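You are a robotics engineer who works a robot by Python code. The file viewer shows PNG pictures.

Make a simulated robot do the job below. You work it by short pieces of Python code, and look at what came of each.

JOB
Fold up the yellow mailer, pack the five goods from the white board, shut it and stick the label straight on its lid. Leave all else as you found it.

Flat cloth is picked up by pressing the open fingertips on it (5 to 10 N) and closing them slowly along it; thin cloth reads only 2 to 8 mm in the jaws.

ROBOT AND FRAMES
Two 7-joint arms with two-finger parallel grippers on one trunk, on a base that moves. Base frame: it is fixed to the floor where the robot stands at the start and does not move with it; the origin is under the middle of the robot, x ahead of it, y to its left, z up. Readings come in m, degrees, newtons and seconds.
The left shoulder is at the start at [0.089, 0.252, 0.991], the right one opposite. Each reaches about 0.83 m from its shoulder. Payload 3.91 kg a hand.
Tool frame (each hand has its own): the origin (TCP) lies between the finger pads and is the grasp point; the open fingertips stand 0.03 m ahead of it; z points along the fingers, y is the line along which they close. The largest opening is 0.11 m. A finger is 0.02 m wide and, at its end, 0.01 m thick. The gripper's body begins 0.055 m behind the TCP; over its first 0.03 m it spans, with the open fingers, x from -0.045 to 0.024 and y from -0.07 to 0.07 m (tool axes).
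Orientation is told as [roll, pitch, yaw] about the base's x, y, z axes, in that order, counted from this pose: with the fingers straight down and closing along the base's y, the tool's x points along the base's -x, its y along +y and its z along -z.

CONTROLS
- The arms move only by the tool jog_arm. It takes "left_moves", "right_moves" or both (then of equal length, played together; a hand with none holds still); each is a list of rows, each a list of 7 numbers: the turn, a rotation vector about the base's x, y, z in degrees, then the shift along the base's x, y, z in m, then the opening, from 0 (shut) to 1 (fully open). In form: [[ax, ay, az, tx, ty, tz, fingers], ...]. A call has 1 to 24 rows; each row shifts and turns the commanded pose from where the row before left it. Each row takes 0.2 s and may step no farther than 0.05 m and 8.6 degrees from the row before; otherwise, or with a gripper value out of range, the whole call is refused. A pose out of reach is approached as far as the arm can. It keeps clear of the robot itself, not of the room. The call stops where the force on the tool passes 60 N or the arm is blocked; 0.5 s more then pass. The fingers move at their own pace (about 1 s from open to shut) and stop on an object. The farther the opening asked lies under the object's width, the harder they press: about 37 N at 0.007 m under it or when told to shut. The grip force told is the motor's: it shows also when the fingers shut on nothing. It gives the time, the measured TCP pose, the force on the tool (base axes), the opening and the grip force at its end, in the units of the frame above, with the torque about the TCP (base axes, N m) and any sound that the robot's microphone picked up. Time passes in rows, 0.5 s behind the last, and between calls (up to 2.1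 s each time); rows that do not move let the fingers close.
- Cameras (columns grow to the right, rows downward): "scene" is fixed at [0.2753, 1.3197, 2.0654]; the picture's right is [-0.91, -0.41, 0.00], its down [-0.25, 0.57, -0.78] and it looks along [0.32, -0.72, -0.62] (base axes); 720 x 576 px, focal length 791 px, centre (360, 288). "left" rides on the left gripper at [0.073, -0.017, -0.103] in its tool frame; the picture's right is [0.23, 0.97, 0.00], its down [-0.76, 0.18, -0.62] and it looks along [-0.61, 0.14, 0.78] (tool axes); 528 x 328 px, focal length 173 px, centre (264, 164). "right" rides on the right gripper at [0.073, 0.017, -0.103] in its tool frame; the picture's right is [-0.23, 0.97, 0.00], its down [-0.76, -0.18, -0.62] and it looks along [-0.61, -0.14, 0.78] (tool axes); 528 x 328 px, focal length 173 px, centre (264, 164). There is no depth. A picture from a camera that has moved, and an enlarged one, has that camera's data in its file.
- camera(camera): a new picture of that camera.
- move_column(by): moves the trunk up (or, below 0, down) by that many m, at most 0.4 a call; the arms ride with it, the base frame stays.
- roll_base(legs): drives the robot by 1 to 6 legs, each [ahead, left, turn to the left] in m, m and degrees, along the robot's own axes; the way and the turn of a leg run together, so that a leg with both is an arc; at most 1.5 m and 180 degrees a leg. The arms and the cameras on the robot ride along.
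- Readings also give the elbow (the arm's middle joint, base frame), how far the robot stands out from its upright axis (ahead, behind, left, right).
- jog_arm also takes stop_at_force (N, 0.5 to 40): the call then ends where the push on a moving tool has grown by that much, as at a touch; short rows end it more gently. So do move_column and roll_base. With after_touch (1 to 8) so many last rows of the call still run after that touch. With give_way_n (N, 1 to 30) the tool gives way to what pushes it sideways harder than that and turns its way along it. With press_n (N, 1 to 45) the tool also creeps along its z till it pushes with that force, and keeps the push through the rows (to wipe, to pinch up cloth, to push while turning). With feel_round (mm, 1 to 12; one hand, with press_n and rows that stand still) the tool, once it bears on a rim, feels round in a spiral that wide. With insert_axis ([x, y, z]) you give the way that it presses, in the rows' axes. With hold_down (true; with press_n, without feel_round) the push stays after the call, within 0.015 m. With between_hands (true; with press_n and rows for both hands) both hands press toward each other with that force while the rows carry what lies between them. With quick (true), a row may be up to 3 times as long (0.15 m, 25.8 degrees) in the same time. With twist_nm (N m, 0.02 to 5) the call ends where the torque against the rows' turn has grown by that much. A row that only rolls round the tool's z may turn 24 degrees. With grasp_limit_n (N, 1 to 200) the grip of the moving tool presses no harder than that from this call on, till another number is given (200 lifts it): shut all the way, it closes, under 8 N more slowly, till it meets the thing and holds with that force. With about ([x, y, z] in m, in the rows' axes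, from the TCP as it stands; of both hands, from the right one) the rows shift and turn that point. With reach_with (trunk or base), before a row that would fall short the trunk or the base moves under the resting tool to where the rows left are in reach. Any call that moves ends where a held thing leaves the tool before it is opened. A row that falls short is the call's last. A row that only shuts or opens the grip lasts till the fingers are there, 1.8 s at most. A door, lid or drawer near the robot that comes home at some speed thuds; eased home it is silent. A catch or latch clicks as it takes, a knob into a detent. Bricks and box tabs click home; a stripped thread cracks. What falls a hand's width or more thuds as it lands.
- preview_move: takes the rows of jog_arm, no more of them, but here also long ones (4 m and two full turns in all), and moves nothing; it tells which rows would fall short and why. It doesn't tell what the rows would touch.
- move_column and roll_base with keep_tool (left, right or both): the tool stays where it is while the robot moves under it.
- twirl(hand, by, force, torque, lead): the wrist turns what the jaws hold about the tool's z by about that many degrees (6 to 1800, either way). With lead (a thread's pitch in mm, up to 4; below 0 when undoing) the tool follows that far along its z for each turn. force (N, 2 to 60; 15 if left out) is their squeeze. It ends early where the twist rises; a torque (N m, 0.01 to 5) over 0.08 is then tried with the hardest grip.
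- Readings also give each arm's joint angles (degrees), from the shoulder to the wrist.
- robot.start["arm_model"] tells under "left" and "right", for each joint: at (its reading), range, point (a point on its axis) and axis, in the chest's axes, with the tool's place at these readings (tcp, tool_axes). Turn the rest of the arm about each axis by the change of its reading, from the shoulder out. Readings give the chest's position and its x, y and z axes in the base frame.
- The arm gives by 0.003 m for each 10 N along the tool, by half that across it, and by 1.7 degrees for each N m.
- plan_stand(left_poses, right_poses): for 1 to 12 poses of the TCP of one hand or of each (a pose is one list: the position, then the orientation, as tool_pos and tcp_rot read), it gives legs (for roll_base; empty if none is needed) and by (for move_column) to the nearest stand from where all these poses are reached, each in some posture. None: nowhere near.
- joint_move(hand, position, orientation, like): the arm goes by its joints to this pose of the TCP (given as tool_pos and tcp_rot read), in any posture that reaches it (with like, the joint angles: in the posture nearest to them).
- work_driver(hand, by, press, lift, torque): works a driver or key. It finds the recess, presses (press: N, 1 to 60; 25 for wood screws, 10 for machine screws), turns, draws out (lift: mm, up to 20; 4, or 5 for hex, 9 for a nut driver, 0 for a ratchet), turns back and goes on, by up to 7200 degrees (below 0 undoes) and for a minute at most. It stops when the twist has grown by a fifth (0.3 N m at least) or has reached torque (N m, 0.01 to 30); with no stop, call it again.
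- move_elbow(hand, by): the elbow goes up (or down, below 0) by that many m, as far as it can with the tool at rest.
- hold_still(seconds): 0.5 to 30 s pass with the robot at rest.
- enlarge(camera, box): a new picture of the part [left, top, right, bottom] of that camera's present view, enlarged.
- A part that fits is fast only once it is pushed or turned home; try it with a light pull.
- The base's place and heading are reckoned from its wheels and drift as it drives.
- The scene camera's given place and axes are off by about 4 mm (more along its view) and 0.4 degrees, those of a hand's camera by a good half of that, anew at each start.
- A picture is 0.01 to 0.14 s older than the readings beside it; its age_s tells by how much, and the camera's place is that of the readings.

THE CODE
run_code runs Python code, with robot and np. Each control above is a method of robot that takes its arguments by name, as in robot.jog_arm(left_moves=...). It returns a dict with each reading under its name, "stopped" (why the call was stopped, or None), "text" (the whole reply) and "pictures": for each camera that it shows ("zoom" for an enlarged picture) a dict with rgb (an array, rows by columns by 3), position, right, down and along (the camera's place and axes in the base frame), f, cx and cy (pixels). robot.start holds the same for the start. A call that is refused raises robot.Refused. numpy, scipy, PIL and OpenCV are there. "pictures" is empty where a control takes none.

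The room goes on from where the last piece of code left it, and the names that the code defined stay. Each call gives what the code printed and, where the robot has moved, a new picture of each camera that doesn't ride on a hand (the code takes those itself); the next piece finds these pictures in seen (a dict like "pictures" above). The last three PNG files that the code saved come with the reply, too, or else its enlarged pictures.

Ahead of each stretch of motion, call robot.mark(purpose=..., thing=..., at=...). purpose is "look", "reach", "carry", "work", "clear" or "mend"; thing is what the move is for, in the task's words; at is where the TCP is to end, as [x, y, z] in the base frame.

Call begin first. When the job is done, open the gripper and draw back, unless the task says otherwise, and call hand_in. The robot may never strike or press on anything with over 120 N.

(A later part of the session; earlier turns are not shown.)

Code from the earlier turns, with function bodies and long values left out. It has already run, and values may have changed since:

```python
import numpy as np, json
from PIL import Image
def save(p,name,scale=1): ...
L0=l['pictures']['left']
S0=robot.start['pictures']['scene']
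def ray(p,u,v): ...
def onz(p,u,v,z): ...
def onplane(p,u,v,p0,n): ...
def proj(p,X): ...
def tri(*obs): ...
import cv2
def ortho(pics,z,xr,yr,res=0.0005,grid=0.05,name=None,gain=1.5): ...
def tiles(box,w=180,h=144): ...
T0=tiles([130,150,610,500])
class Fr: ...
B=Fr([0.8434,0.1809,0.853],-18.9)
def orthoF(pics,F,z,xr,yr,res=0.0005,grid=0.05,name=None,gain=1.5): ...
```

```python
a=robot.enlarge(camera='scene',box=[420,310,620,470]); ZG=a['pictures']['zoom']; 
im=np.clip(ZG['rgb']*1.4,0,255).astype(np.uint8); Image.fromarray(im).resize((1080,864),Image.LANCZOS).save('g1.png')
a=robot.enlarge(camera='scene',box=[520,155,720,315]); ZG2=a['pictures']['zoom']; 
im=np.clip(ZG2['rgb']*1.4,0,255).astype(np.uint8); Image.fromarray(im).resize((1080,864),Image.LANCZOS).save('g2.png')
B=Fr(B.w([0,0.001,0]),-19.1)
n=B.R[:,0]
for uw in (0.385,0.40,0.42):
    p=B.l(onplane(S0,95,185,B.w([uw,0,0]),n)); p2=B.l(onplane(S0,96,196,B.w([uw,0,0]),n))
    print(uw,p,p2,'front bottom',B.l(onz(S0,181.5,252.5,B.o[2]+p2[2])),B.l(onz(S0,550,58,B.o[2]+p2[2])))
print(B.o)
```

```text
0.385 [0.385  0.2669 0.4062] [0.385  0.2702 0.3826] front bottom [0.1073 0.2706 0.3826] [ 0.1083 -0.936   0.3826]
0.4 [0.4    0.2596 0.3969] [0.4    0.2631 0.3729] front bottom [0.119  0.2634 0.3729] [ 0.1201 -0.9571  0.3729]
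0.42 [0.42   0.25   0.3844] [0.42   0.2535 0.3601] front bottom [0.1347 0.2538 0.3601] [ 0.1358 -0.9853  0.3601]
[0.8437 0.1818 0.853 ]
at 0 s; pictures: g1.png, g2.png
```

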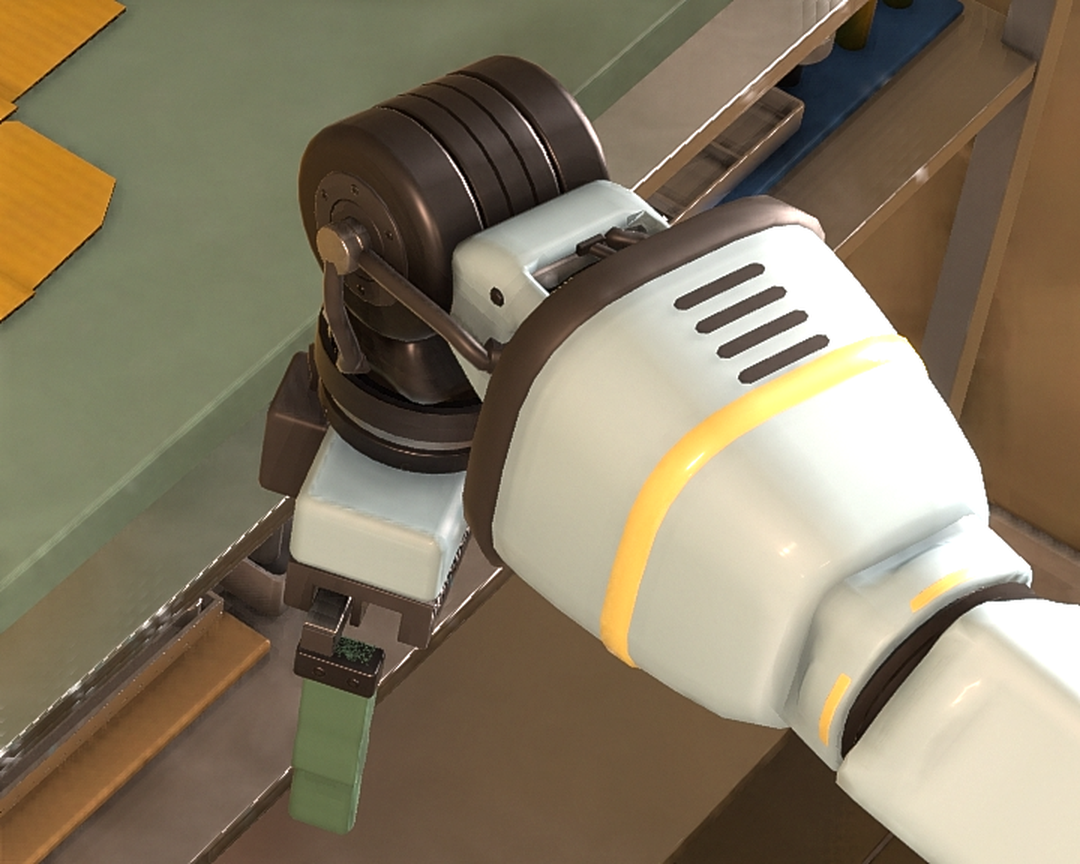

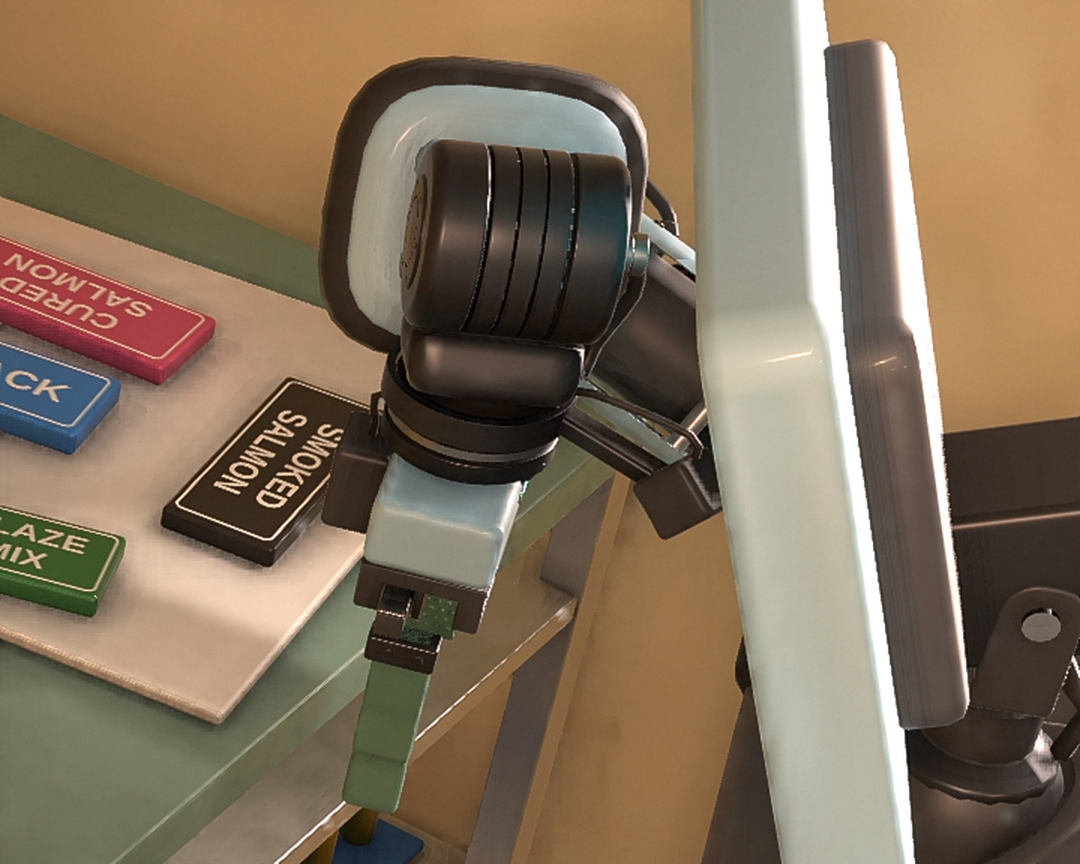

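```python
a=robot.enlarge(camera='left',box=[330,0,528,200]); ZA=a['pictures']['zoom']
robot.mark(purpose='reach',thing='yellow mailer',at=[0.44,0.37,1.2])
r=robot.move_column(by=0.2); print(r['text'])
l=robot.camera(camera='left'); L1=l['pictures']['left']; save(L1,'l.png',2)
R1=robot.camera(camera='right')['pictures']['right']; save(R1,'r.png',2)
save(ZA,'za.png',2)
print(L1['position'],L1['along'])
```

```text
t: 3.0
left_tool_pos: [0.4444, 0.3719, 1.2051]
left_tcp_rot: [0.1, 0.1, 0.1]
left_contact_force: [-0.6, 0.3, -0.2]
left_moment: [0.01, 0.02, 0.01]
left_gripper_width: 0.11
left_finger_force: 0.0
left_joint angles: [-1.8, 131.3, 31.1, 99.3, 127.6, -86.3, 27.4]
left_elbow: [0.1587, 0.4924, 1.3987]
right_tool_pos: [0.3543, -0.09, 1.2399]
right_tcp_rot: [-0.1, 0.0, 0.0]
right_contact_force: [0.1, -0.2, -0.5]
right_moment: [-0.02, -0.01, 0.0]
right_gripper_width: 0.11
right_finger_force: 0.1
right_joint angles: [125.8, 24.1, -63.2, 109.0, -63.9, 115.1, -85.9]
right_elbow: [0.3449, -0.3634, 1.2873]
trunk travel left (down, up): [-0.45, 0.064]
robot x, y, heading: [-0.002, 0.002, 0.2]
stands out: [0.494, 0.28, 0.572, 0.434]
chest position: [0.027, -0.0007, 1.1988]
chest axes: [[0.936, -0.0001, -0.3521], [0.0, 1.0, -0.0001], [0.3521, 0.0001, 0.936]]
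[0.3707 0.3556 1.3061] [ 0.6064  0.1409 -0.7826]
at 3 s; pictures: scene, l.png, r.png, za.png
```

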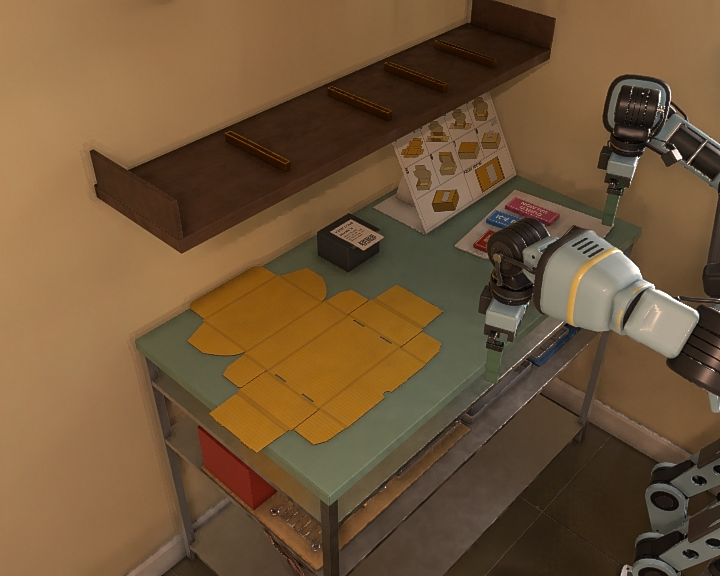

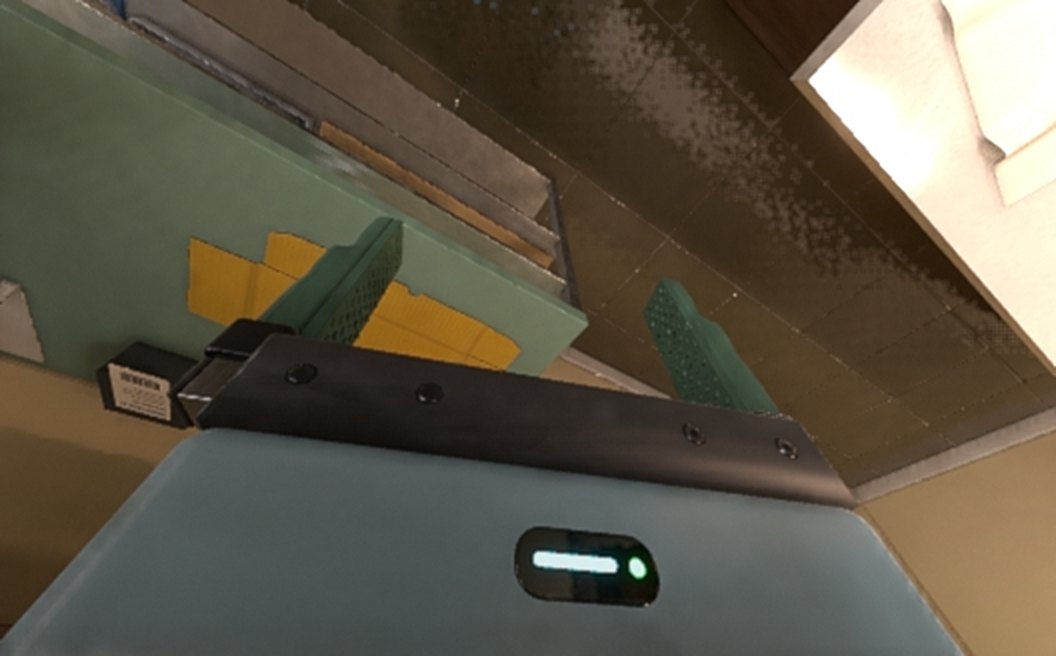

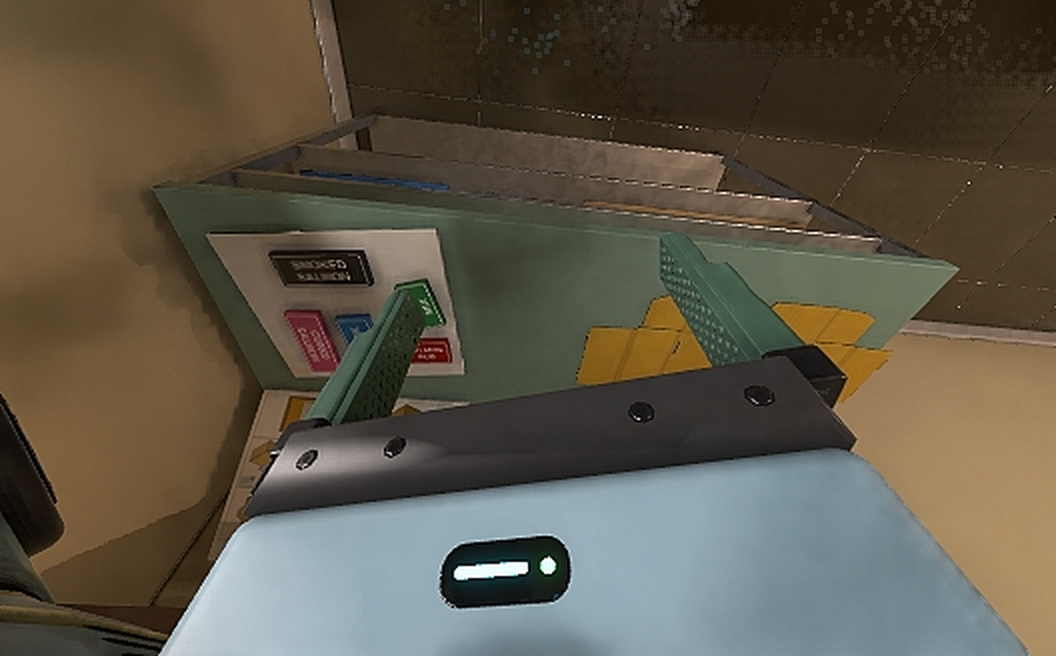

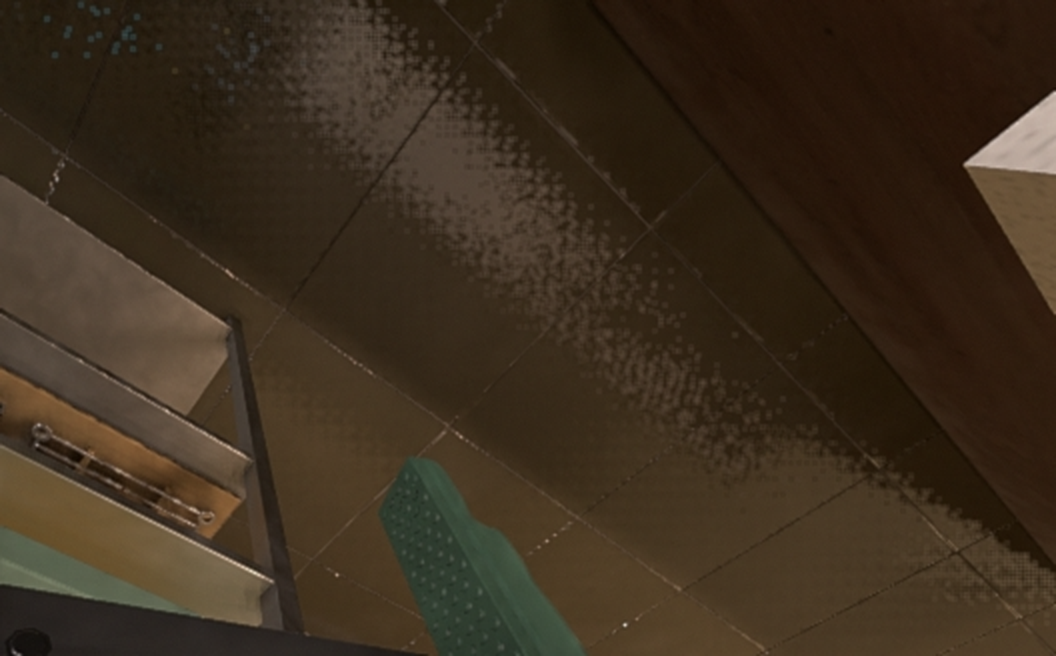

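```python
X,e=tri((L0,500.5,49.5),(L1,396,39.3)); print('counter corner',X,B.l(X),e)
for uv in [(528,185),(435,0)]: print(B.l(onz(L1,*uv,X[2])))
for uv in [(363,0),(396,38)]: print('floor',B.l(onz(L1,*uv,0)))
print('table corner',tri((L1,294,159),(R1,479.5,134),(S0,330,498.5)))
print('flap',tri((L1,95.5,119),(R1,295.5,163.5),(S0,443,311.5),(L0,15,164)))
a=robot.enlarge(camera='left',box=[80,100,200,175]); ZL1=a['pictures']['zoom']; save(ZL1,'a.png',2)
a=robot.enlarge(camera='left',box=[180,120,300,195]); ZL2=a['pictures']['zoom']; save(ZL2,'b.png',2)
a=robot.enlarge(camera='right',box=[95,105,245,198]); ZR1=a['pictures']['zoom']; save(ZR1,'c.png',2)
```

```text
counter corner [0.3299 0.6201 0.8743] [-0.629   0.246   0.0213] [0.0002, 0.0002]
[-0.6305  1.0283  0.0213]
[-0.7012  0.2515  0.0213]
floor [-0.8898  0.4074 -0.853 ]
floor [-0.8866  0.7187 -0.853 ]
table corner (array([0.6873, 0.5249, 0.8579]), [0.0101, 0.0059, 0.0043])
flap (array([ 0.6742, -0.0528,  0.8613]), [0.0057, 0.005, 0.0068, 0.0049])
at 3 s; pictures: a.png, b.png, c.png
```

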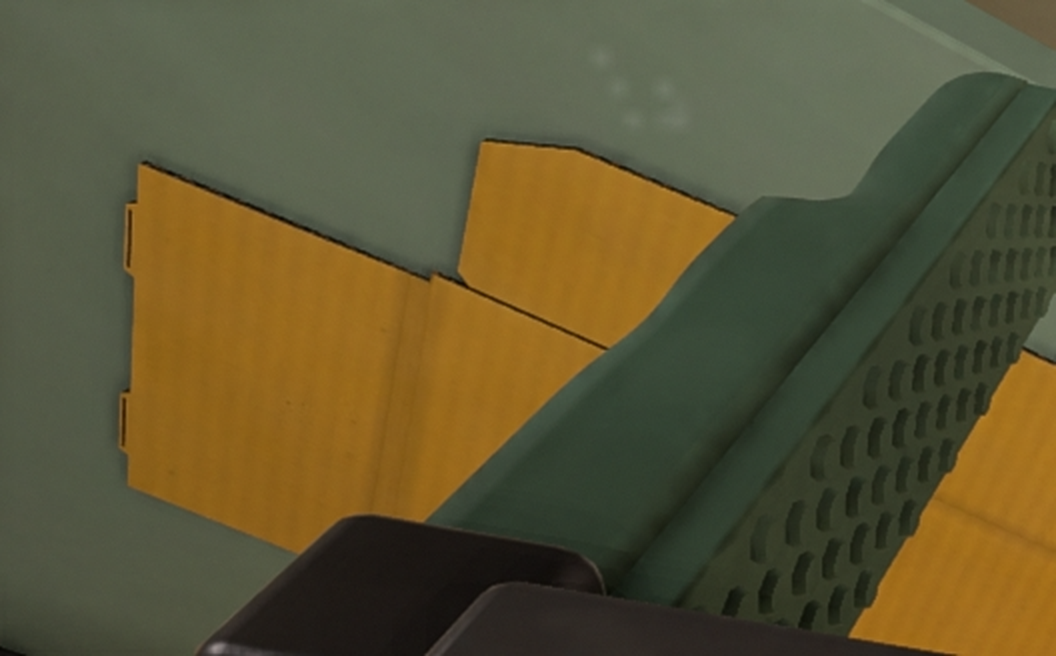

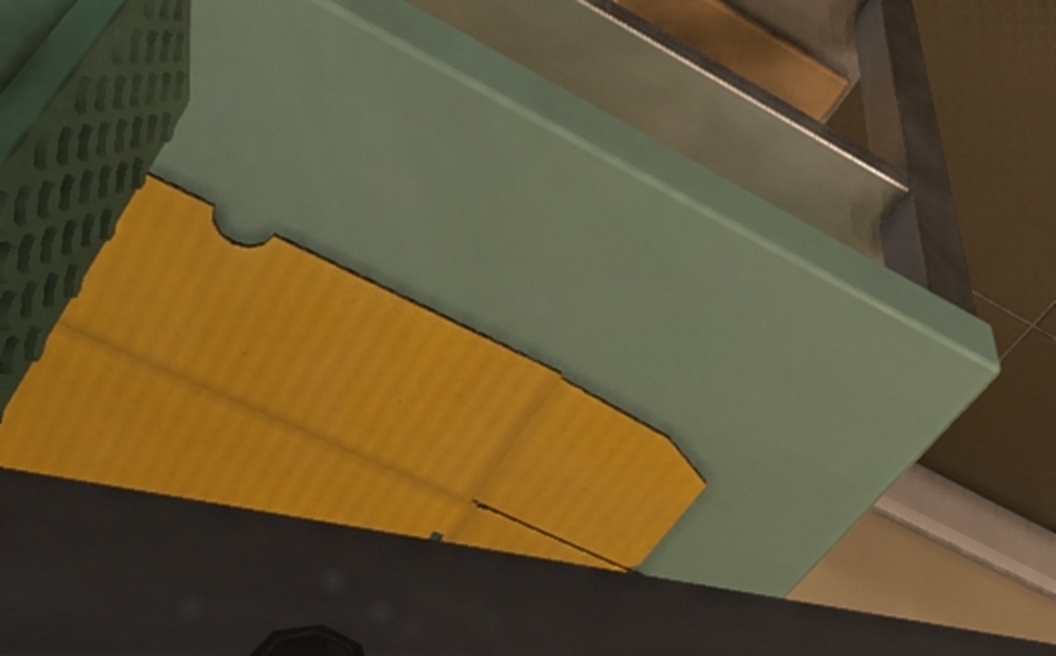

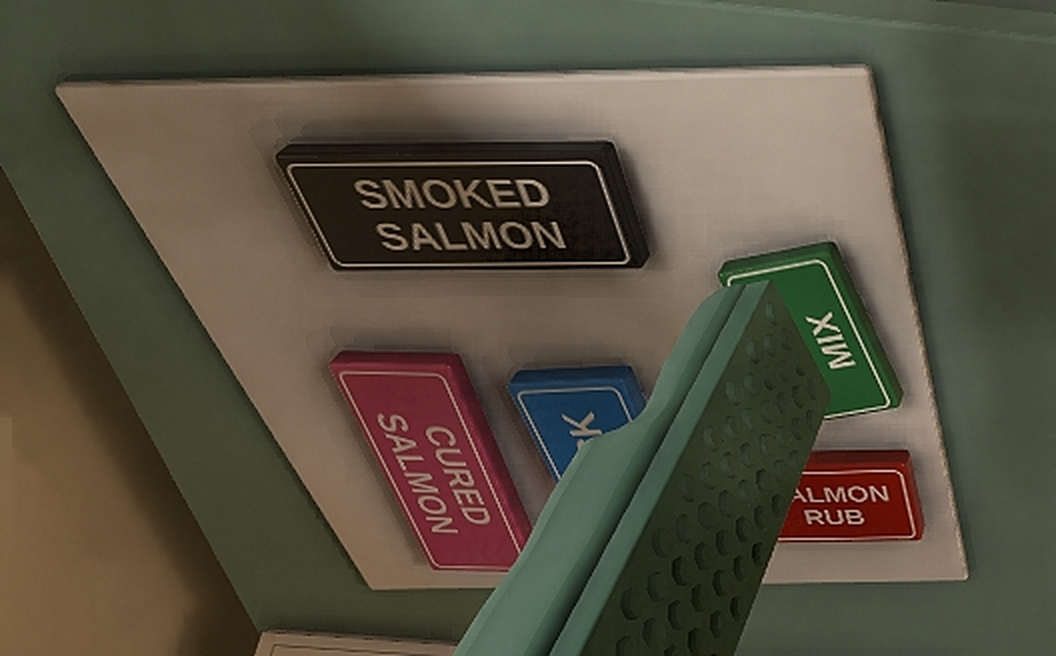

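```python
from scipy.spatial.transform import Rotation as Rot, Slerp
from scipy.optimize import least_squares
AM=robot.start['arm_model']
RD=np.diag([-1.,1,-1])
def rpy2R(r): return Rot.from_euler('xyz',r,degrees=True).as_matrix()@RD
def R2rpy(R): return Rot.from_matrix(R@RD).as_euler('xyz',degrees=True)
def rv(ax,deg): 
    ax=np.array(ax,float); return Rot.from_rotvec(ax/np.linalg.norm(ax)*np.radians(deg)).as_matrix()
def fk_chest(h,q):
    m=AM[h]; R=np.eye(3); t=np.zeros(3); pts=[];axs=[]
    for i in range(7):
        a=np.array(m['axis'][i]);a=a/np.linalg.norm(a);p=np.array(m['point'][i])
        pts.append(R@p+t);axs.append(R@a)
        th=np.radians(q[i]-m['at'][i]);K=np.array([[0,-a[2],a[1]],[a[2],0,-a[0]],[-a[1],a[0],0]])
        Ri=np.eye(3)+np.sin(th)*K+(1-np.cos(th))*K@K
        t=t+R@(p-Ri@p); R=R@Ri
    U,_,Vt=np.linalg.svd(np.array(m['tool_axes']).T)
    return R@np.array(m['tcp'])+t, R@(U@Vt), np.array(pts), np.array(axs)
def chest_of(r): return np.array(r['chest position']),np.array(r['chest axes']).T
def fk(h,q,ch):
    p,R,pts,axs=fk_chest(h,q); return ch[1]@p+ch[0],ch[1]@R,pts@ch[1].T+ch[0],axs@ch[1].T
ch=chest_of(r)
for h in ('left','right'):
    p,R,pts,_=fk(h,r[h+'_joint angles'],ch); print(p,r[h+'_tool_pos'],R2rpy(R),pts[3],r[h+'_elbow'])
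def ik_step(h,q,P,R,ch,iters=30):
    q=np.array(q,float);rg=np.array(AM[h]['range'])
    for _ in range(iters):
        p,Rc,pts,axs=fk(h,q,ch)
        e=np.r_[P-p,0.2*Rot.from_matrix(R@Rc.T).as_rotvec()]
        if np.linalg.norm(e)<2e-4: break
        J=np.vstack([np.cross(axs,p-pts).T,0.2*axs.T])
        w=np.ones(7)
        for k in range(3):
            Jw=J*w; dq=np.degrees(w*(Jw.T@np.linalg.solve(Jw@Jw.T+1e-4*np.eye(6),e)))
            bad=((q>=rg[:,1]-0.01)&(dq>0))|((q<=rg[:,0]+0.01)&(dq<0))
            if not (bad&(w>0)).any(): break
            w[bad]=0
        s=np.abs(dq).max()
        if s>12: dq*=12/s
        q=np.clip(q+dq,rg[:,0],rg[:,1])
    return q,np.linalg.norm(e)
def ik_all(h,P,R,ch,n=40,seed=0):
    rs=np.random.RandomState(seed);rg=np.array(AM[h]['range']);out=[]
    for i in range(n):
        q,e=ik_step(h,rg[:,0]+rs.rand(7)*(rg[:,1]-rg[:,0]),P,R,ch,60)
        if e<1e-3: out.append((np.minimum(q-rg[:,0],rg[:,1]-q).min(),q))
    out.sort(key=lambda x:-x[0]); return out
def chest_at(u,v,hd,pos=(0.029,0,1.199),pitch=20.6):
    F=Fr(B.w([u,v,-B.o[2]]),B.deg+hd); return F.w(pos),F.R@rv([0,1,0],pitch)
def ori(az,tilt,roll=0,F=None):
    """fingers tilted 'tilt' from straight down toward azimuth az (frame F); roll about tool z; roll 0: jaws level, camera on the under side"""
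    F=F or B
    return F.R@rv([0,0,1],az)@rv([0,1,0],-tilt)@RD@rv([0,0,1],roll)
def tip2tcp(tip,R): return np.array(tip)-0.03*R[:,2]
ch1=chest_at(-0.60,-0.05,0)
tests={'L under flap':('left',[0.07,0.27,-0.02],ori(-60,55,180)),
 'L under flap r0':('left',[0.07,0.27,-0.02],ori(-60,55,0)),
 'L under flap r90':('left',[0.07,0.27,-0.02],ori(-60,55,90)),
 'L upright':('left',[-0.06,0.22,0.12],ori(-110,55,180)),
 'L over':('left',[-0.13,0.22,0.11],ori(-100,50,180)),
 'L front':('left',[-0.30,0.2,-0.01],ori(-50,55,180)),
 'R hold0':('right',[0.0,-0.06,0],ori(45,45,0)),
 'R hold0b':('right',[0.0,-0.06,0],ori(45,45,180)),
 'R hold1':('right',[-0.15,0.06,0],ori(45,45,180)),}
for k,(h,tip,R) in tests.items():
    o=ik_all(h,tip2tcp(B.w(tip),R),R,ch1,20)
    print(k,len(o))
    for mg,q in o[:3]: print('   ',round(mg),q.round(0),B.l(fk(h,q,ch1)[2][3]))
print('knee',onplane(S0,660,497,[0,0.08,0],[0,1,0]),onplane(S0,640,570,[0,0.08,0],[0,1,0]))
```

```text
[0.4414 0.3709 1.2034] [0.4444, 0.3719, 1.2051] [-0.0362  0.1779  0.0871] [0.1577 0.4911 1.3957] [0.1587, 0.4924, 1.3987]
[ 0.353  -0.0903  1.2394] [0.3543, -0.09, 1.2399] [-0.0288 -0.0211  0.049 ] [ 0.3459 -0.3642  1.2873] [0.3449, -0.3634, 1.2873]
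L under flap 15
    38 [ 70.  32. -31.  40.  99. -67.  97.] [-0.3164  0.3654  0.1679]
    38 [ 76.  38. -58.  40. -56.  59. -87.] [-0.3126  0.3854  0.1956]
    37 [  67.   23.   -3.   39. -107.   77.  -84.] [-0.311   0.3321  0.1479]
L under flap r0 14
    38 [ 71.  34. -39.  40. 107. -65. -84.] [-0.3163  0.3731  0.1756]
    38 [ 69.  31. -26.  40.  94. -69. -83.] [-0.3163  0.3602  0.1631]
    38 [ 83.  40. -80.  40. -36.  55.  88.] [-0.3057  0.3926  0.2185]
L under flap r90 13
    38 [ 83.  40. -79.  40. -37.  55.  -2.] [-0.306   0.3923  0.2174]
    38 [ 79.  39. -68.  40. -48.  57.   1.] [-0.31    0.3893  0.2053]
    38 [  67.   23.   -3.   40. -107.   77.    6.] [-0.3112  0.3326  0.148 ]
L upright 15
    27 [ 111.   44. -111.   57.  -24.   88. -109.] [-0.2943  0.4141  0.3304]
    19 [ 93.  45. -73.  57. -48.  96. -98.] [-0.3049  0.4157  0.2701]
    14 [ 86.  42. -58.  57. -58. 101. -95.] [-0.3064  0.4078  0.245 ]
L over 16
    29 [ 68.  58. -44.  90. -62.  86. -77.] [-0.3953  0.4733  0.2231]
    28 [ 66.  57. -40.  90. 116. -87. 104.] [-0.3955  0.4696  0.2147]
    27 [ 65.  57. -40.  90. -65.  88. -76.] [-0.3955  0.4691  0.2136]
L front 17
    8 [-51.  86.  15. 136. -37.  -7. -96.] [-0.5594  0.5344  0.3059]
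    8 [ -7.  92. -32. 136. -60. -12. -71.] [-0.5316  0.5351  0.3236]
    8 [  7.  91. -46. 136. -59. -11. -73.] [-0.5348  0.5352  0.3216]
R hold0 12
    45 [ 67.  22. -59.  90.  42. -54.  10.] [-0.3123 -0.4019  0.129 ]
    42 [ 63.  19. -52.  90.  40. -57.   5.] [-0.3232 -0.3891  0.1118]
    28 [ 50.   5. -29.  90.  30. -69. -13.] [-0.3649 -0.3176  0.0627]
R hold0b 14
    32 [  96.   27. -101.   90.   48.  -33. -140.] [-0.2534 -0.4251  0.2541]
    16 [  52.    8.  -34.   90. -148.   67.   -9.] [-0.357  -0.3341  0.0697]
    7 [  71.   24.  -65.   90.   44.  -51. -165.] [-0.3013 -0.4125  0.148 ]
R hold1 13
    36 [  88.   14. -100.  108.   23.  -58. -113.] [-0.249  -0.3541  0.2087]
    35 [  67.   14.  -78.  108.   19.  -67. -137.] [-0.3105 -0.3519  0.1138]
    27 [ 107.    7. -120.  108.   23.  -50.  -89.] [-0.2203 -0.3178  0.3041]
knee [0.1129 0.08   0.6373] [0.0968 0.08   0.3646]
at 3 s; pictures: none, as the robot has not moved
```

```python
def leg_to(u,v,hd,st):
    x,y,th=st['robot x, y, heading']; T=B.w([u,v,0])[:2]-[x,y]; dth=(B.deg+hd)-th
    a=np.radians(th+dth/2); s=np.sinc(np.radians(dth)/2/np.pi)
    return [float((np.cos(a)*T[0]+np.sin(a)*T[1])/s),float((-np.sin(a)*T[0]+np.cos(a)*T[1])/s),float(dth)]
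lg=leg_to(-0.61,-0.06,0,r); print(lg)
robot.mark(purpose='reach',thing='yellow mailer',at=[float(x) for x in B.w([-0.25,-0.15,0.39])])
r=robot.roll_base(legs=[lg]); print(r['text'])
print(B.l(r['robot x, y, heading'][:2]+[0]))
L2=robot.camera(camera='left')['pictures']['left']; save(L2,'l.png',2)
R2=robot.camera(camera='right')['pictures']['right']; save(R2,'r.png',2)
```

```text
[0.19420900587918616, 0.361069584556824, -19.3]
t: 6.8
left_tool_pos: [0.7904, 0.5106, 1.2065]
left_tcp_rot: [0.1, -0.1, -20.0]
left_contact_force: [0.4, -0.8, -0.5]
left_moment: [0.02, 0.0, -0.03]
left_gripper_width: 0.11
left_finger_force: 0.1
left_joint angles: [-1.6, 131.3, 31.2, 99.3, 127.6, -86.3, 27.4]
left_elbow: [0.5665, 0.7221, 1.399]
right_tool_pos: [0.5504, 0.1081, 1.2404]
right_tcp_rot: [0.0, -0.2, -20.0]
right_contact_force: [-0.1, -1.5, 0.1]
right_moment: [-0.01, 0.01, -0.03]
right_gripper_width: 0.11
right_finger_force: 0.0
right_joint angles: [126.0, 24.0, -63.2, 108.9, -63.8, 115.2, -85.8]
right_elbow: [0.4523, -0.1447, 1.2872]
trunk travel left (down, up): [-0.45, 0.064]
robot x, y, heading: [0.249, 0.3115, -20.0]
stands out: [0.492, 0.28, 0.571, 0.435]
chest position: [0.2739, 0.304, 1.1989]
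chest axes: [[0.88, -0.3198, -0.3512], [0.3418, 0.9398, 0.0008], [0.3298, -0.1208, 0.9363]]
[-0.6044 -0.0721 -0.853 ]
at 7 s; pictures: scene, l.png, r.png
```

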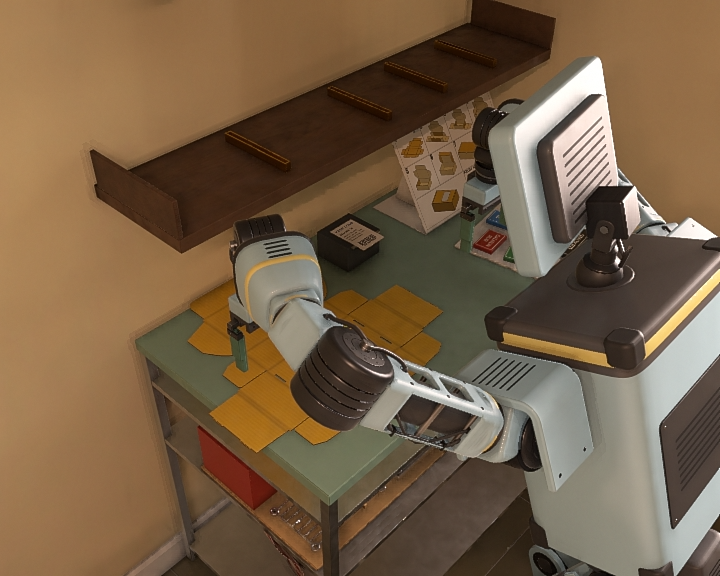

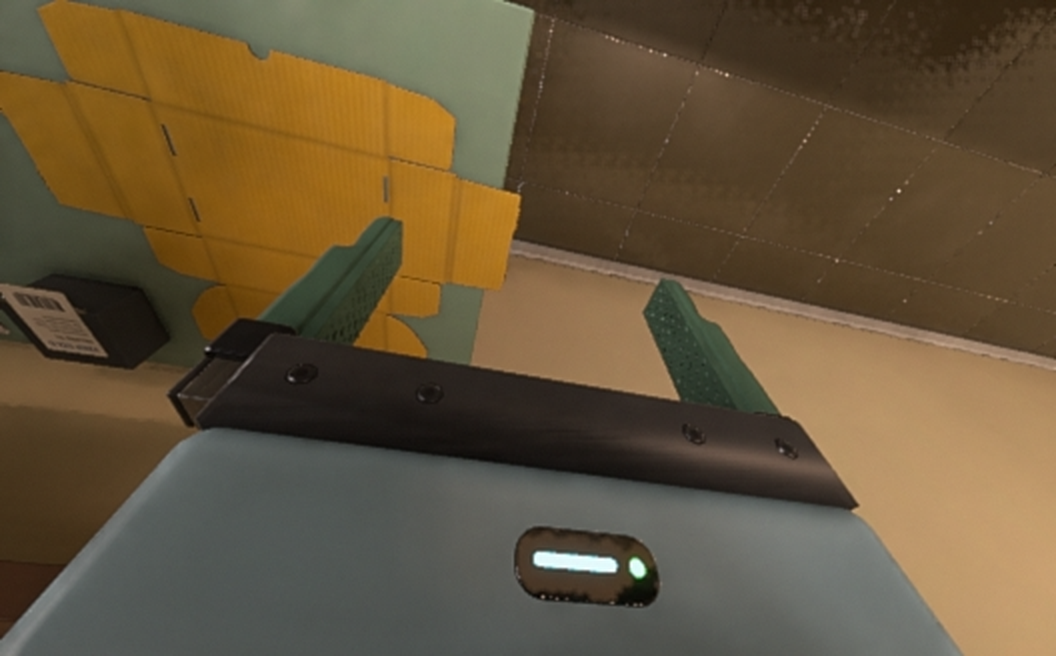

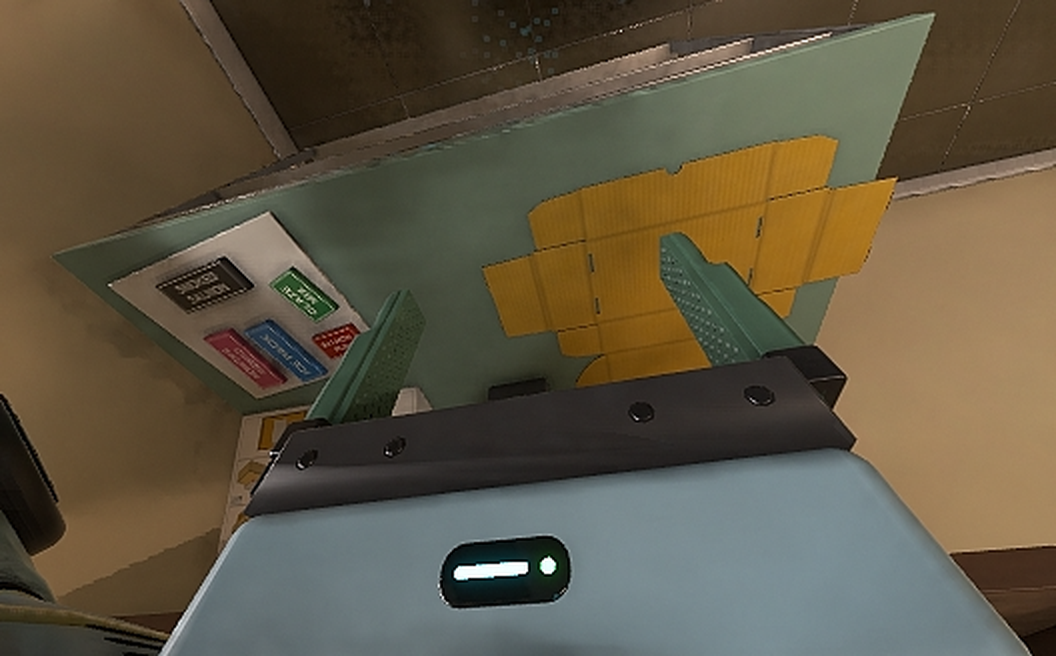

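```python
def zoom(cam,box): return robot.enlarge(camera=cam,box=[int(b) for b in box])['pictures']['zoom']
ZL=[zoom('left',[0,0,264,164]),zoom('left',[0,60,200,184]),zoom('left',[100,0,300,124])]
ZR=[zoom('right',[230,40,460,200])]
i1=orthoF([L2]+ZL,B,0.003,(-0.27,0.25),(-0.33,0.33),res=0.0005,name='a.png')
i2=orthoF([R2]+ZR,B,0.003,(-0.27,0.25),(-0.33,0.33),res=0.0005,name='b.png')
```

```text
at 7 s; pictures: a.png, b.png
```

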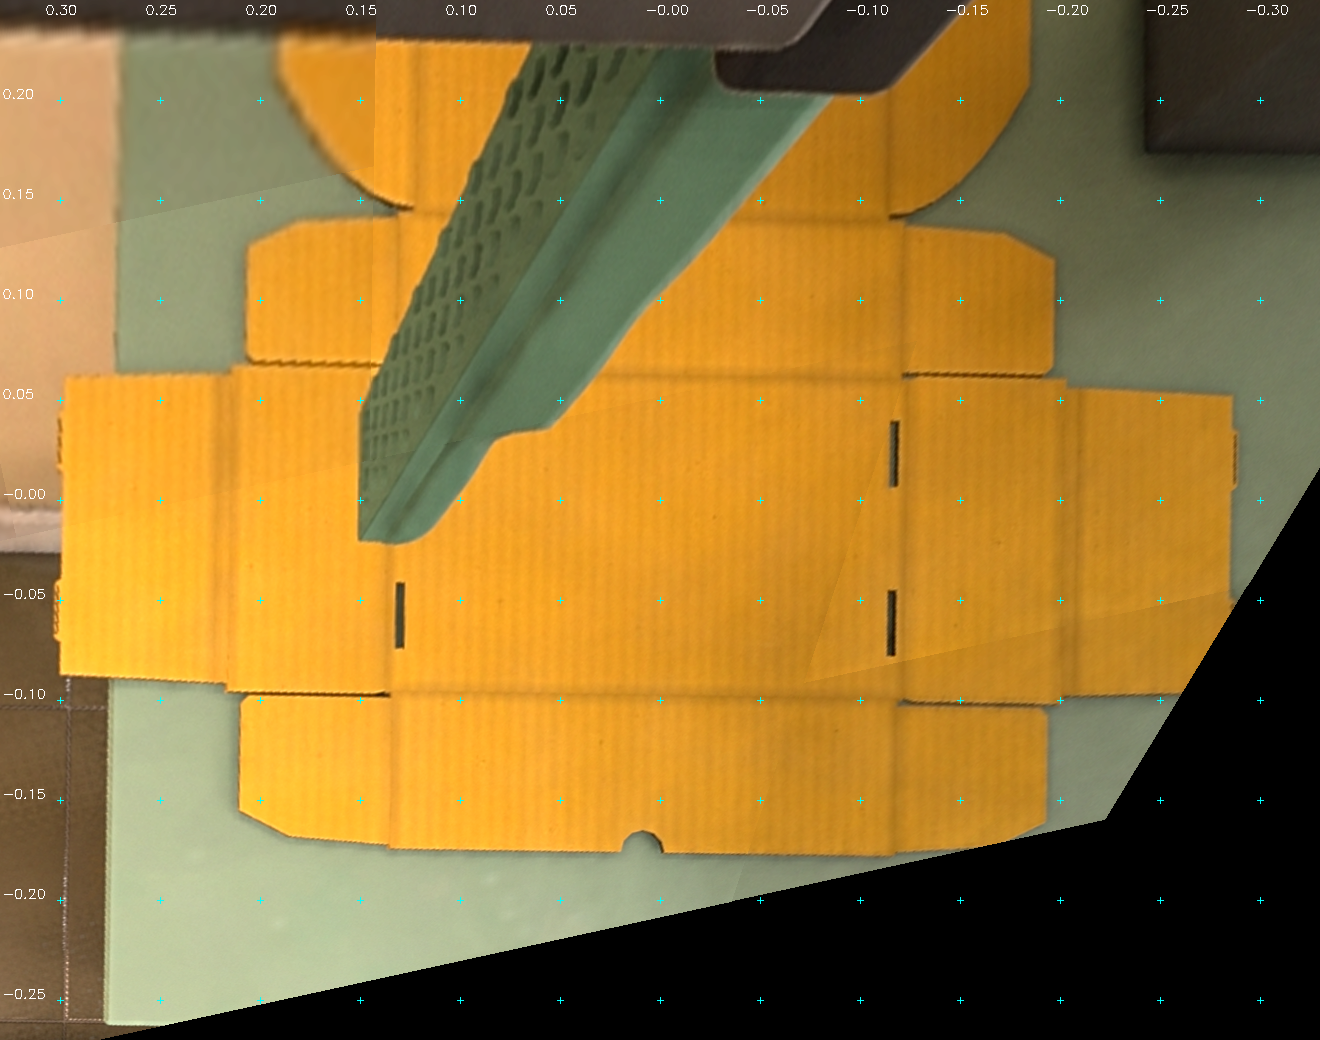

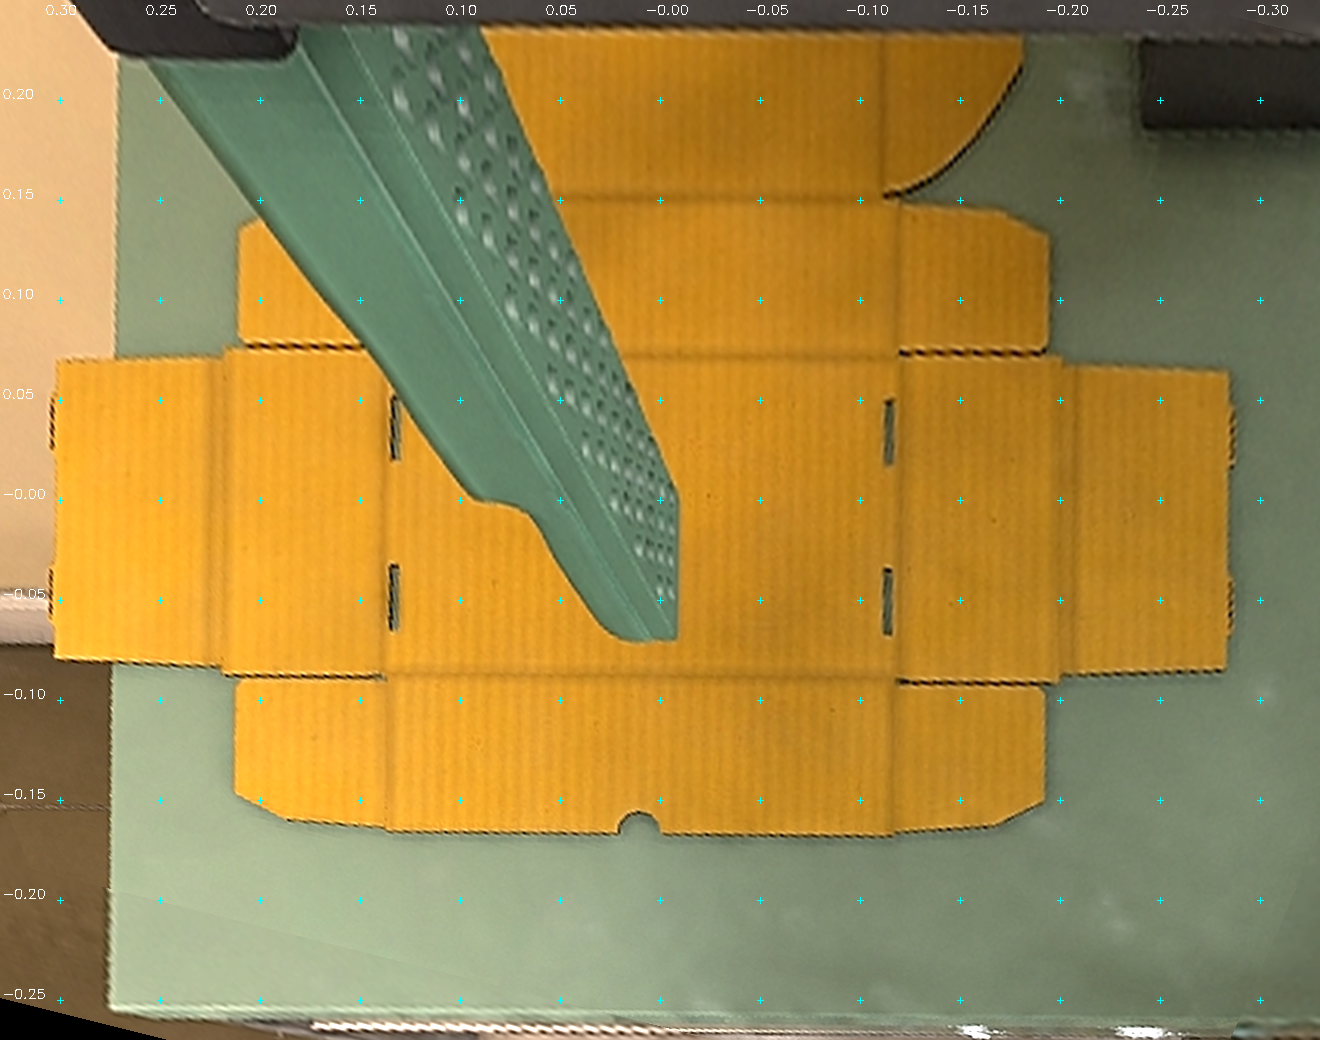

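```python
P0=np.array(robot.start['right_tool_pos'])
def tl(uv,y): 
    X=onplane(ZG2,uv[0]/1.5,uv[1]/1.5,P0+[0,y,0],[0,1,0]); return ((X-P0)@RD).round(3)
for nm,uv,y in [('tipL',(347,803),0.065),('tipR',(395,812),0.065),('holderL',(365,655),0.075),('holderR',(434,672),0.075),
 ('railL',(354,603),0.055),('railR',(476,632),0.055),('bodyL',(364,558),0.045),('bodyR',(490,586),0.045),
 ('cam low',(668,538),0.035),('cam in',(634,490),0.035),('cam out',(718,512),0.035),('cam top',(700,412),0.035),
 ('conn',(322,520),0.02),('conn top',(330,440),0.02),('ringL',(383,400),0),('ringR',(572,440),0),('wristL',(402,290),0),('wristR',(632,170),0)]:
    print(nm,tl(uv,y))
# fingers in the hand cameras
for cam,pic in (('left',L2),('right',R2)):
    Rt=rpy2R(r[cam+'_tcp_rot']);Pt=np.array(r[cam+'_tool_pos'])
    for p in [(0.01,-0.055,0.03),(-0.01,-0.055,0.03),(0.01,0.055,0.03),(-0.01,0.055,0.03)]:
        print(cam,p,2*proj(pic,Pt+Rt@p))
a=zoom('left',[150,95,390,210]);save(a,'a.png',2);ZFL=a
a=zoom('right',[150,95,390,210]);save(a,'b.png',2);ZFR=a
```

```text
tipL [-0.011  0.065  0.022]
tipR [0.007 0.065 0.02 ]
holderL [-0.016  0.075 -0.056]
holderR [ 0.009  0.075 -0.056]
railL [-0.025  0.055 -0.063]
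railR [ 0.02   0.055 -0.063]
bodyL [-0.026  0.045 -0.077]
bodyR [ 0.02   0.045 -0.078]
cam low [ 0.076  0.035 -0.11 ]
cam in [ 0.06   0.035 -0.127]
cam out [ 0.09   0.035 -0.126]
cam top [ 0.075  0.035 -0.165]
conn [-0.046  0.02  -0.072]
conn top [-0.049  0.02  -0.108]
ringL [-0.035  0.    -0.118]
ringR [ 0.034 -0.    -0.119]
wristL [-0.037  0.    -0.166]
wristR [ 0.031  0.    -0.234]
left (0.01, -0.055, 0.03) [396.9366 220.7913]
left (-0.01, -0.055, 0.03) [397.0186 264.8494]
left (0.01, 0.055, 0.03) [653.3265 276.5317]
left (-0.01, 0.055, 0.03) [634.47   312.3102]
right (0.01, -0.055, 0.03) [404.5956 277.5581]
right (-0.01, -0.055, 0.03) [422.9093 312.7763]
right (0.01, 0.055, 0.03) [656.2024 223.4623]
right (-0.01, 0.055, 0.03) [656.3371 266.5978]
at 7 s; pictures: a.png, b.png
```

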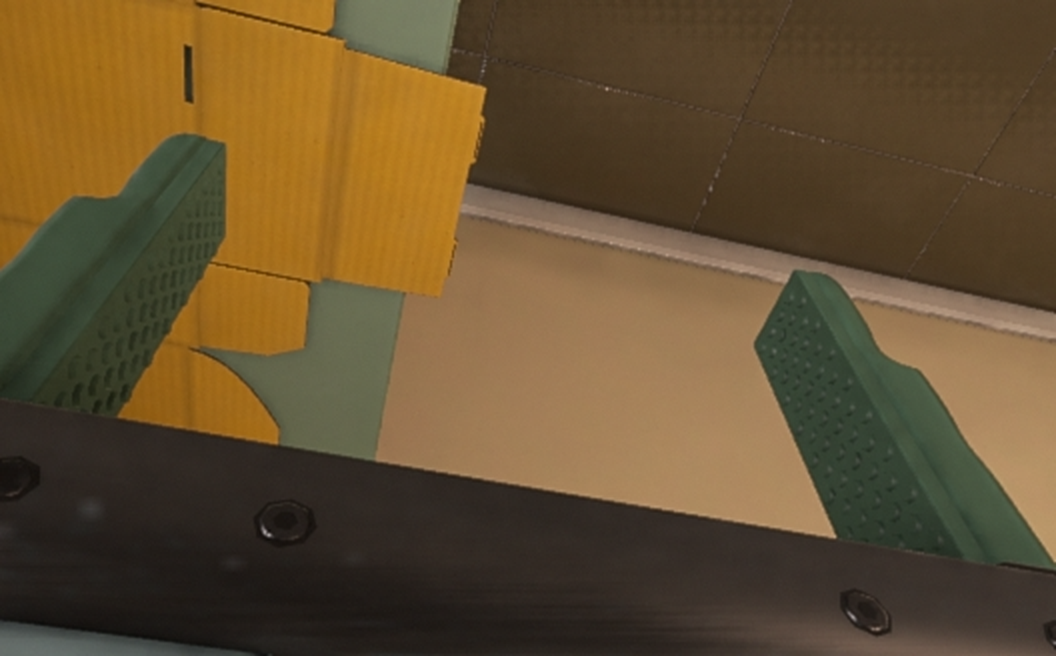

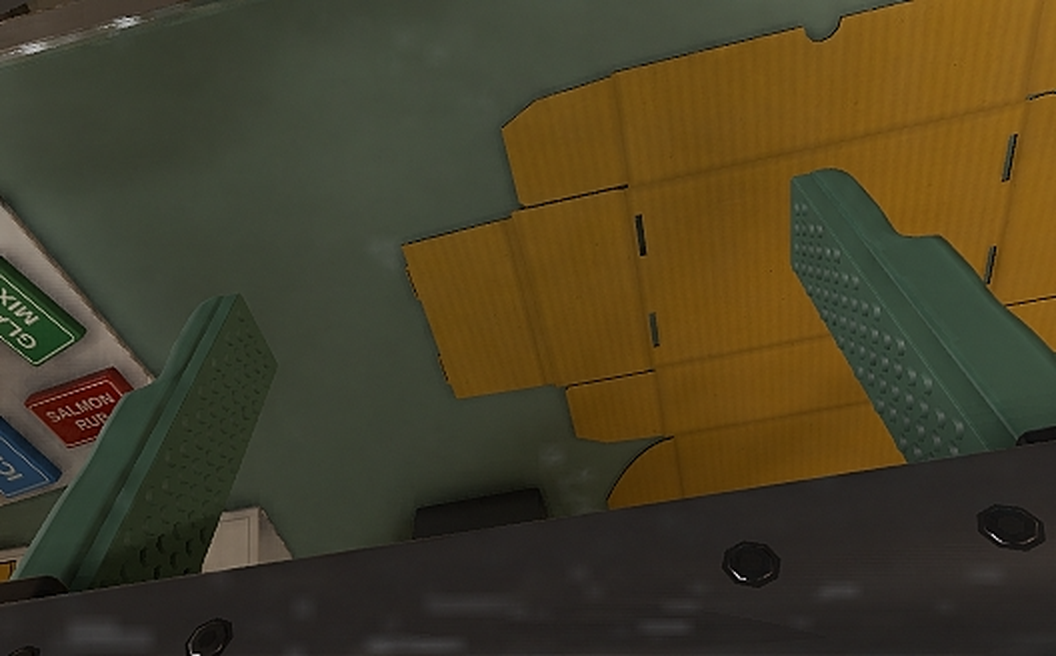

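```python
from scipy.interpolate import PchipInterpolator
ST=r; LOG=[]
def pose(h,st=None):
    st=st or ST; return np.array(st[h+'_tool_pos']),rpy2R(st[h+'_tcp_rot'])
OPEN={'left':1.0,'right':1.0}
def W(tip,R,op=None,F=None):
    "waypoint by fingertip position in frame F"
    return (tip2tcp((F or B).w(tip),R),R,op)
def dense(h,wps,lin,ang,smooth=True,start=None):
    P0,R0_=start or pose(h); Ps=[P0];Rs=[R0_];Os=[OPEN[h]]
    for p,R,o in wps:
        Ps.append(np.array(p,float));Rs.append(R);Os.append(Os[-1] if o is None else o)
    c=[0]
    for i in range(1,len(Ps)):
        c.append(c[-1]+max(np.linalg.norm(Ps[i]-Ps[i-1])/lin,np.degrees(Rot.from_matrix(Rs[i]@Rs[i-1].T).magnitude())/ang,0.05))
    c=np.array(c);Ps=np.array(Ps)
    if smooth and len(Ps)>2:
        f0=PchipInterpolator(c,B.l(Ps)); fp=lambda s:B.w(f0(s))
    else: fp=lambda s:np.stack([np.interp(s,c,Ps[:,k]) for k in range(3)],-1)
    sl=Slerp(c,Rot.from_matrix(np.array(Rs)))
    return c[-1],fp,sl,lambda s:np.interp(s,c,Os)
def mkrows(d,n):
    T,fp,sl,fo=d; s=np.linspace(0,T,n+1); s[-1]=T; P=fp(s);R=sl(np.clip(s,0,T));O=fo(s)
    rows=[list(np.degrees((R[i+1]*R[i].inv()).as_rotvec()))+list(P[i+1]-P[i])+[float(np.clip(O[i+1],0,1))] for i in range(n)]
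    return [[float(x) for x in row] for row in rows],P,R.as_matrix()
def plan(L=None,R=None,lin=0.04,ang=8,smooth=True,nmin=1,start={}):
    ds={h:dense(h,w,lin,ang,smooth,start.get(h)) for h,w in (('left',L),('right',R)) if w}
    n=max(nmin,int(np.ceil(max(d[0] for d in ds.values())-1e-6)))
    while True:
        out={h:mkrows(d,n) for h,d in ds.items()}
        if all(np.linalg.norm(x[:3])<8.55 and np.linalg.norm(x[3:6])<0.0495 for o in out.values() for x in o[0]): return out
        n+=1
def simj(pl,show=True):
    ch=chest_of(ST);res={}
    for h,(rows,P,R) in pl.items():
        q=np.array(ST[h+'_joint angles'],float);qs=[];es=[]
        for p,Rm in zip(P,R):
            q,e=ik_step(h,q,p,Rm,ch);qs.append(q);es.append(e)
        res[h]=np.array(qs)
        if show: print(h,len(rows),'rows; end q',q.round(0),'elbow',B.l(fk(h,q,ch)[2][3]),'max err %.4f'%max(es))
    return res
def preview(pl):
    n=len(next(iter(pl.values()))[0])
    def red(rows):
        k=int(np.ceil(n/24));out=[]
        for i in range(0,n,k):
            g=rows[i:i+k];Rr=Rot.identity()
            for x in g: Rr=Rot.from_rotvec(np.radians(x[:3]))*Rr
            out.append([float(v) for v in list(np.degrees(Rr.as_rotvec()))+list(np.sum([x[3:6] for x in g],0))+[g[-1][6]]])
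        return out
    a=robot.preview_move(**{h+'_moves':red(o[0]) for h,o in pl.items()}); print(a['text']); return a
def tipB(h,F=None):
    p,R=pose(h); return (F or B).l(p+0.03*R[:,2])
def status(hs=('left','right')):
    for h in hs:
        p,R=pose(h); d=B.R.T@R[:,2]
        print(h,'tip',tipB(h),'az %.0f tilt %.1f'%(np.degrees(np.arctan2(d[1],d[0])),np.degrees(np.arccos(-d[2]))),'F',(B.R.T@ST[h+'_contact_force']).round(1),'M',(B.R.T@ST[h+'_moment']).round(2),'w',ST[h+'_gripper_width'],'gf',ST[h+'_finger_force'],'q',np.round(ST[h+'_joint angles']),'elb',B.l(ST[h+'_elbow']).round(2))
    extra=[l for l in ST['text'].split('\n') if not l.startswith(('left_','right_','t:','trunk','robot x','stands','chest'))]
    print('t',ST['t'],'stopped',ST['stopped'],extra)
def run(pl,tail=0,quiet=False,**kw):
    global ST
    rows={h:list(o[0])+[[0,0,0,0,0,0,o[0][-1][6]]]*tail for h,o in pl.items()}
    n=len(next(iter(rows.values()))); k=int(np.ceil(n/24)); m=int(np.ceil(n/k))
    for i in range(0,n,m):
        ST=robot.jog_arm(**{h+'_moves':x[i:i+m] for h,x in rows.items()},**kw); LOG.append(ST)
        for h,x in rows.items(): OPEN[h]=x[i:i+m][-1][6]
        if ST['stopped']: break
        if i+m<n and not quiet: print([l for l in ST['text'].split('\n') if not l.startswith(('left_','right_','t:','trunk','robot x','stands','chest'))])
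    if not quiet: status()
    return ST
def mark(p,thing,tip=None,R=None,F=None):
    at=(F or B).w(tip) if R is None else tip2tcp((F or B).w(tip),R)
    robot.mark(purpose=p,thing=thing,at=[float(x) for x in at])
status()
RH=ori(45,45,0)
LP=ori(-45,35,0)
pl=plan(R=[W([-0.01,-0.045,0.035],RH,0.55)],L=[W([-0.10,0.36,0.2],LP,0.0)])
simj(pl);preview(pl)
```

```text
left tip [-0.1579  0.2933  0.3235] az 44 tilt 0.1 F [ 0.6 -0.6 -0.5] M [ 0.02  0.01 -0.03] w 0.11 gf 0.1 q [ -2. 131.  31.  99. 128. -86.  27.] elb [-0.44  0.42  0.55]
right tip [-0.2529 -0.1657  0.3574] az -1 tilt 0.2 F [ 0.4 -1.5  0.1] M [-0.01  0.01 -0.03] w 0.11 gf 0.0 q [126.  24. -63. 109. -64. 115. -86.] elb [-0.26 -0.44  0.43]
t 6.8 stopped None []
left 11 rows; end q [-11.  99.  31. 100. 117. -58. -35.] elbow [-0.4927  0.5055  0.3853] max err 0.0000
right 11 rows; end q [  88.   22.  -84.   90. -132.   46. -150.] elbow [-0.2686 -0.4242  0.2183] max err 0.0001
every row is in reach
at 7 s; pictures: scene
```

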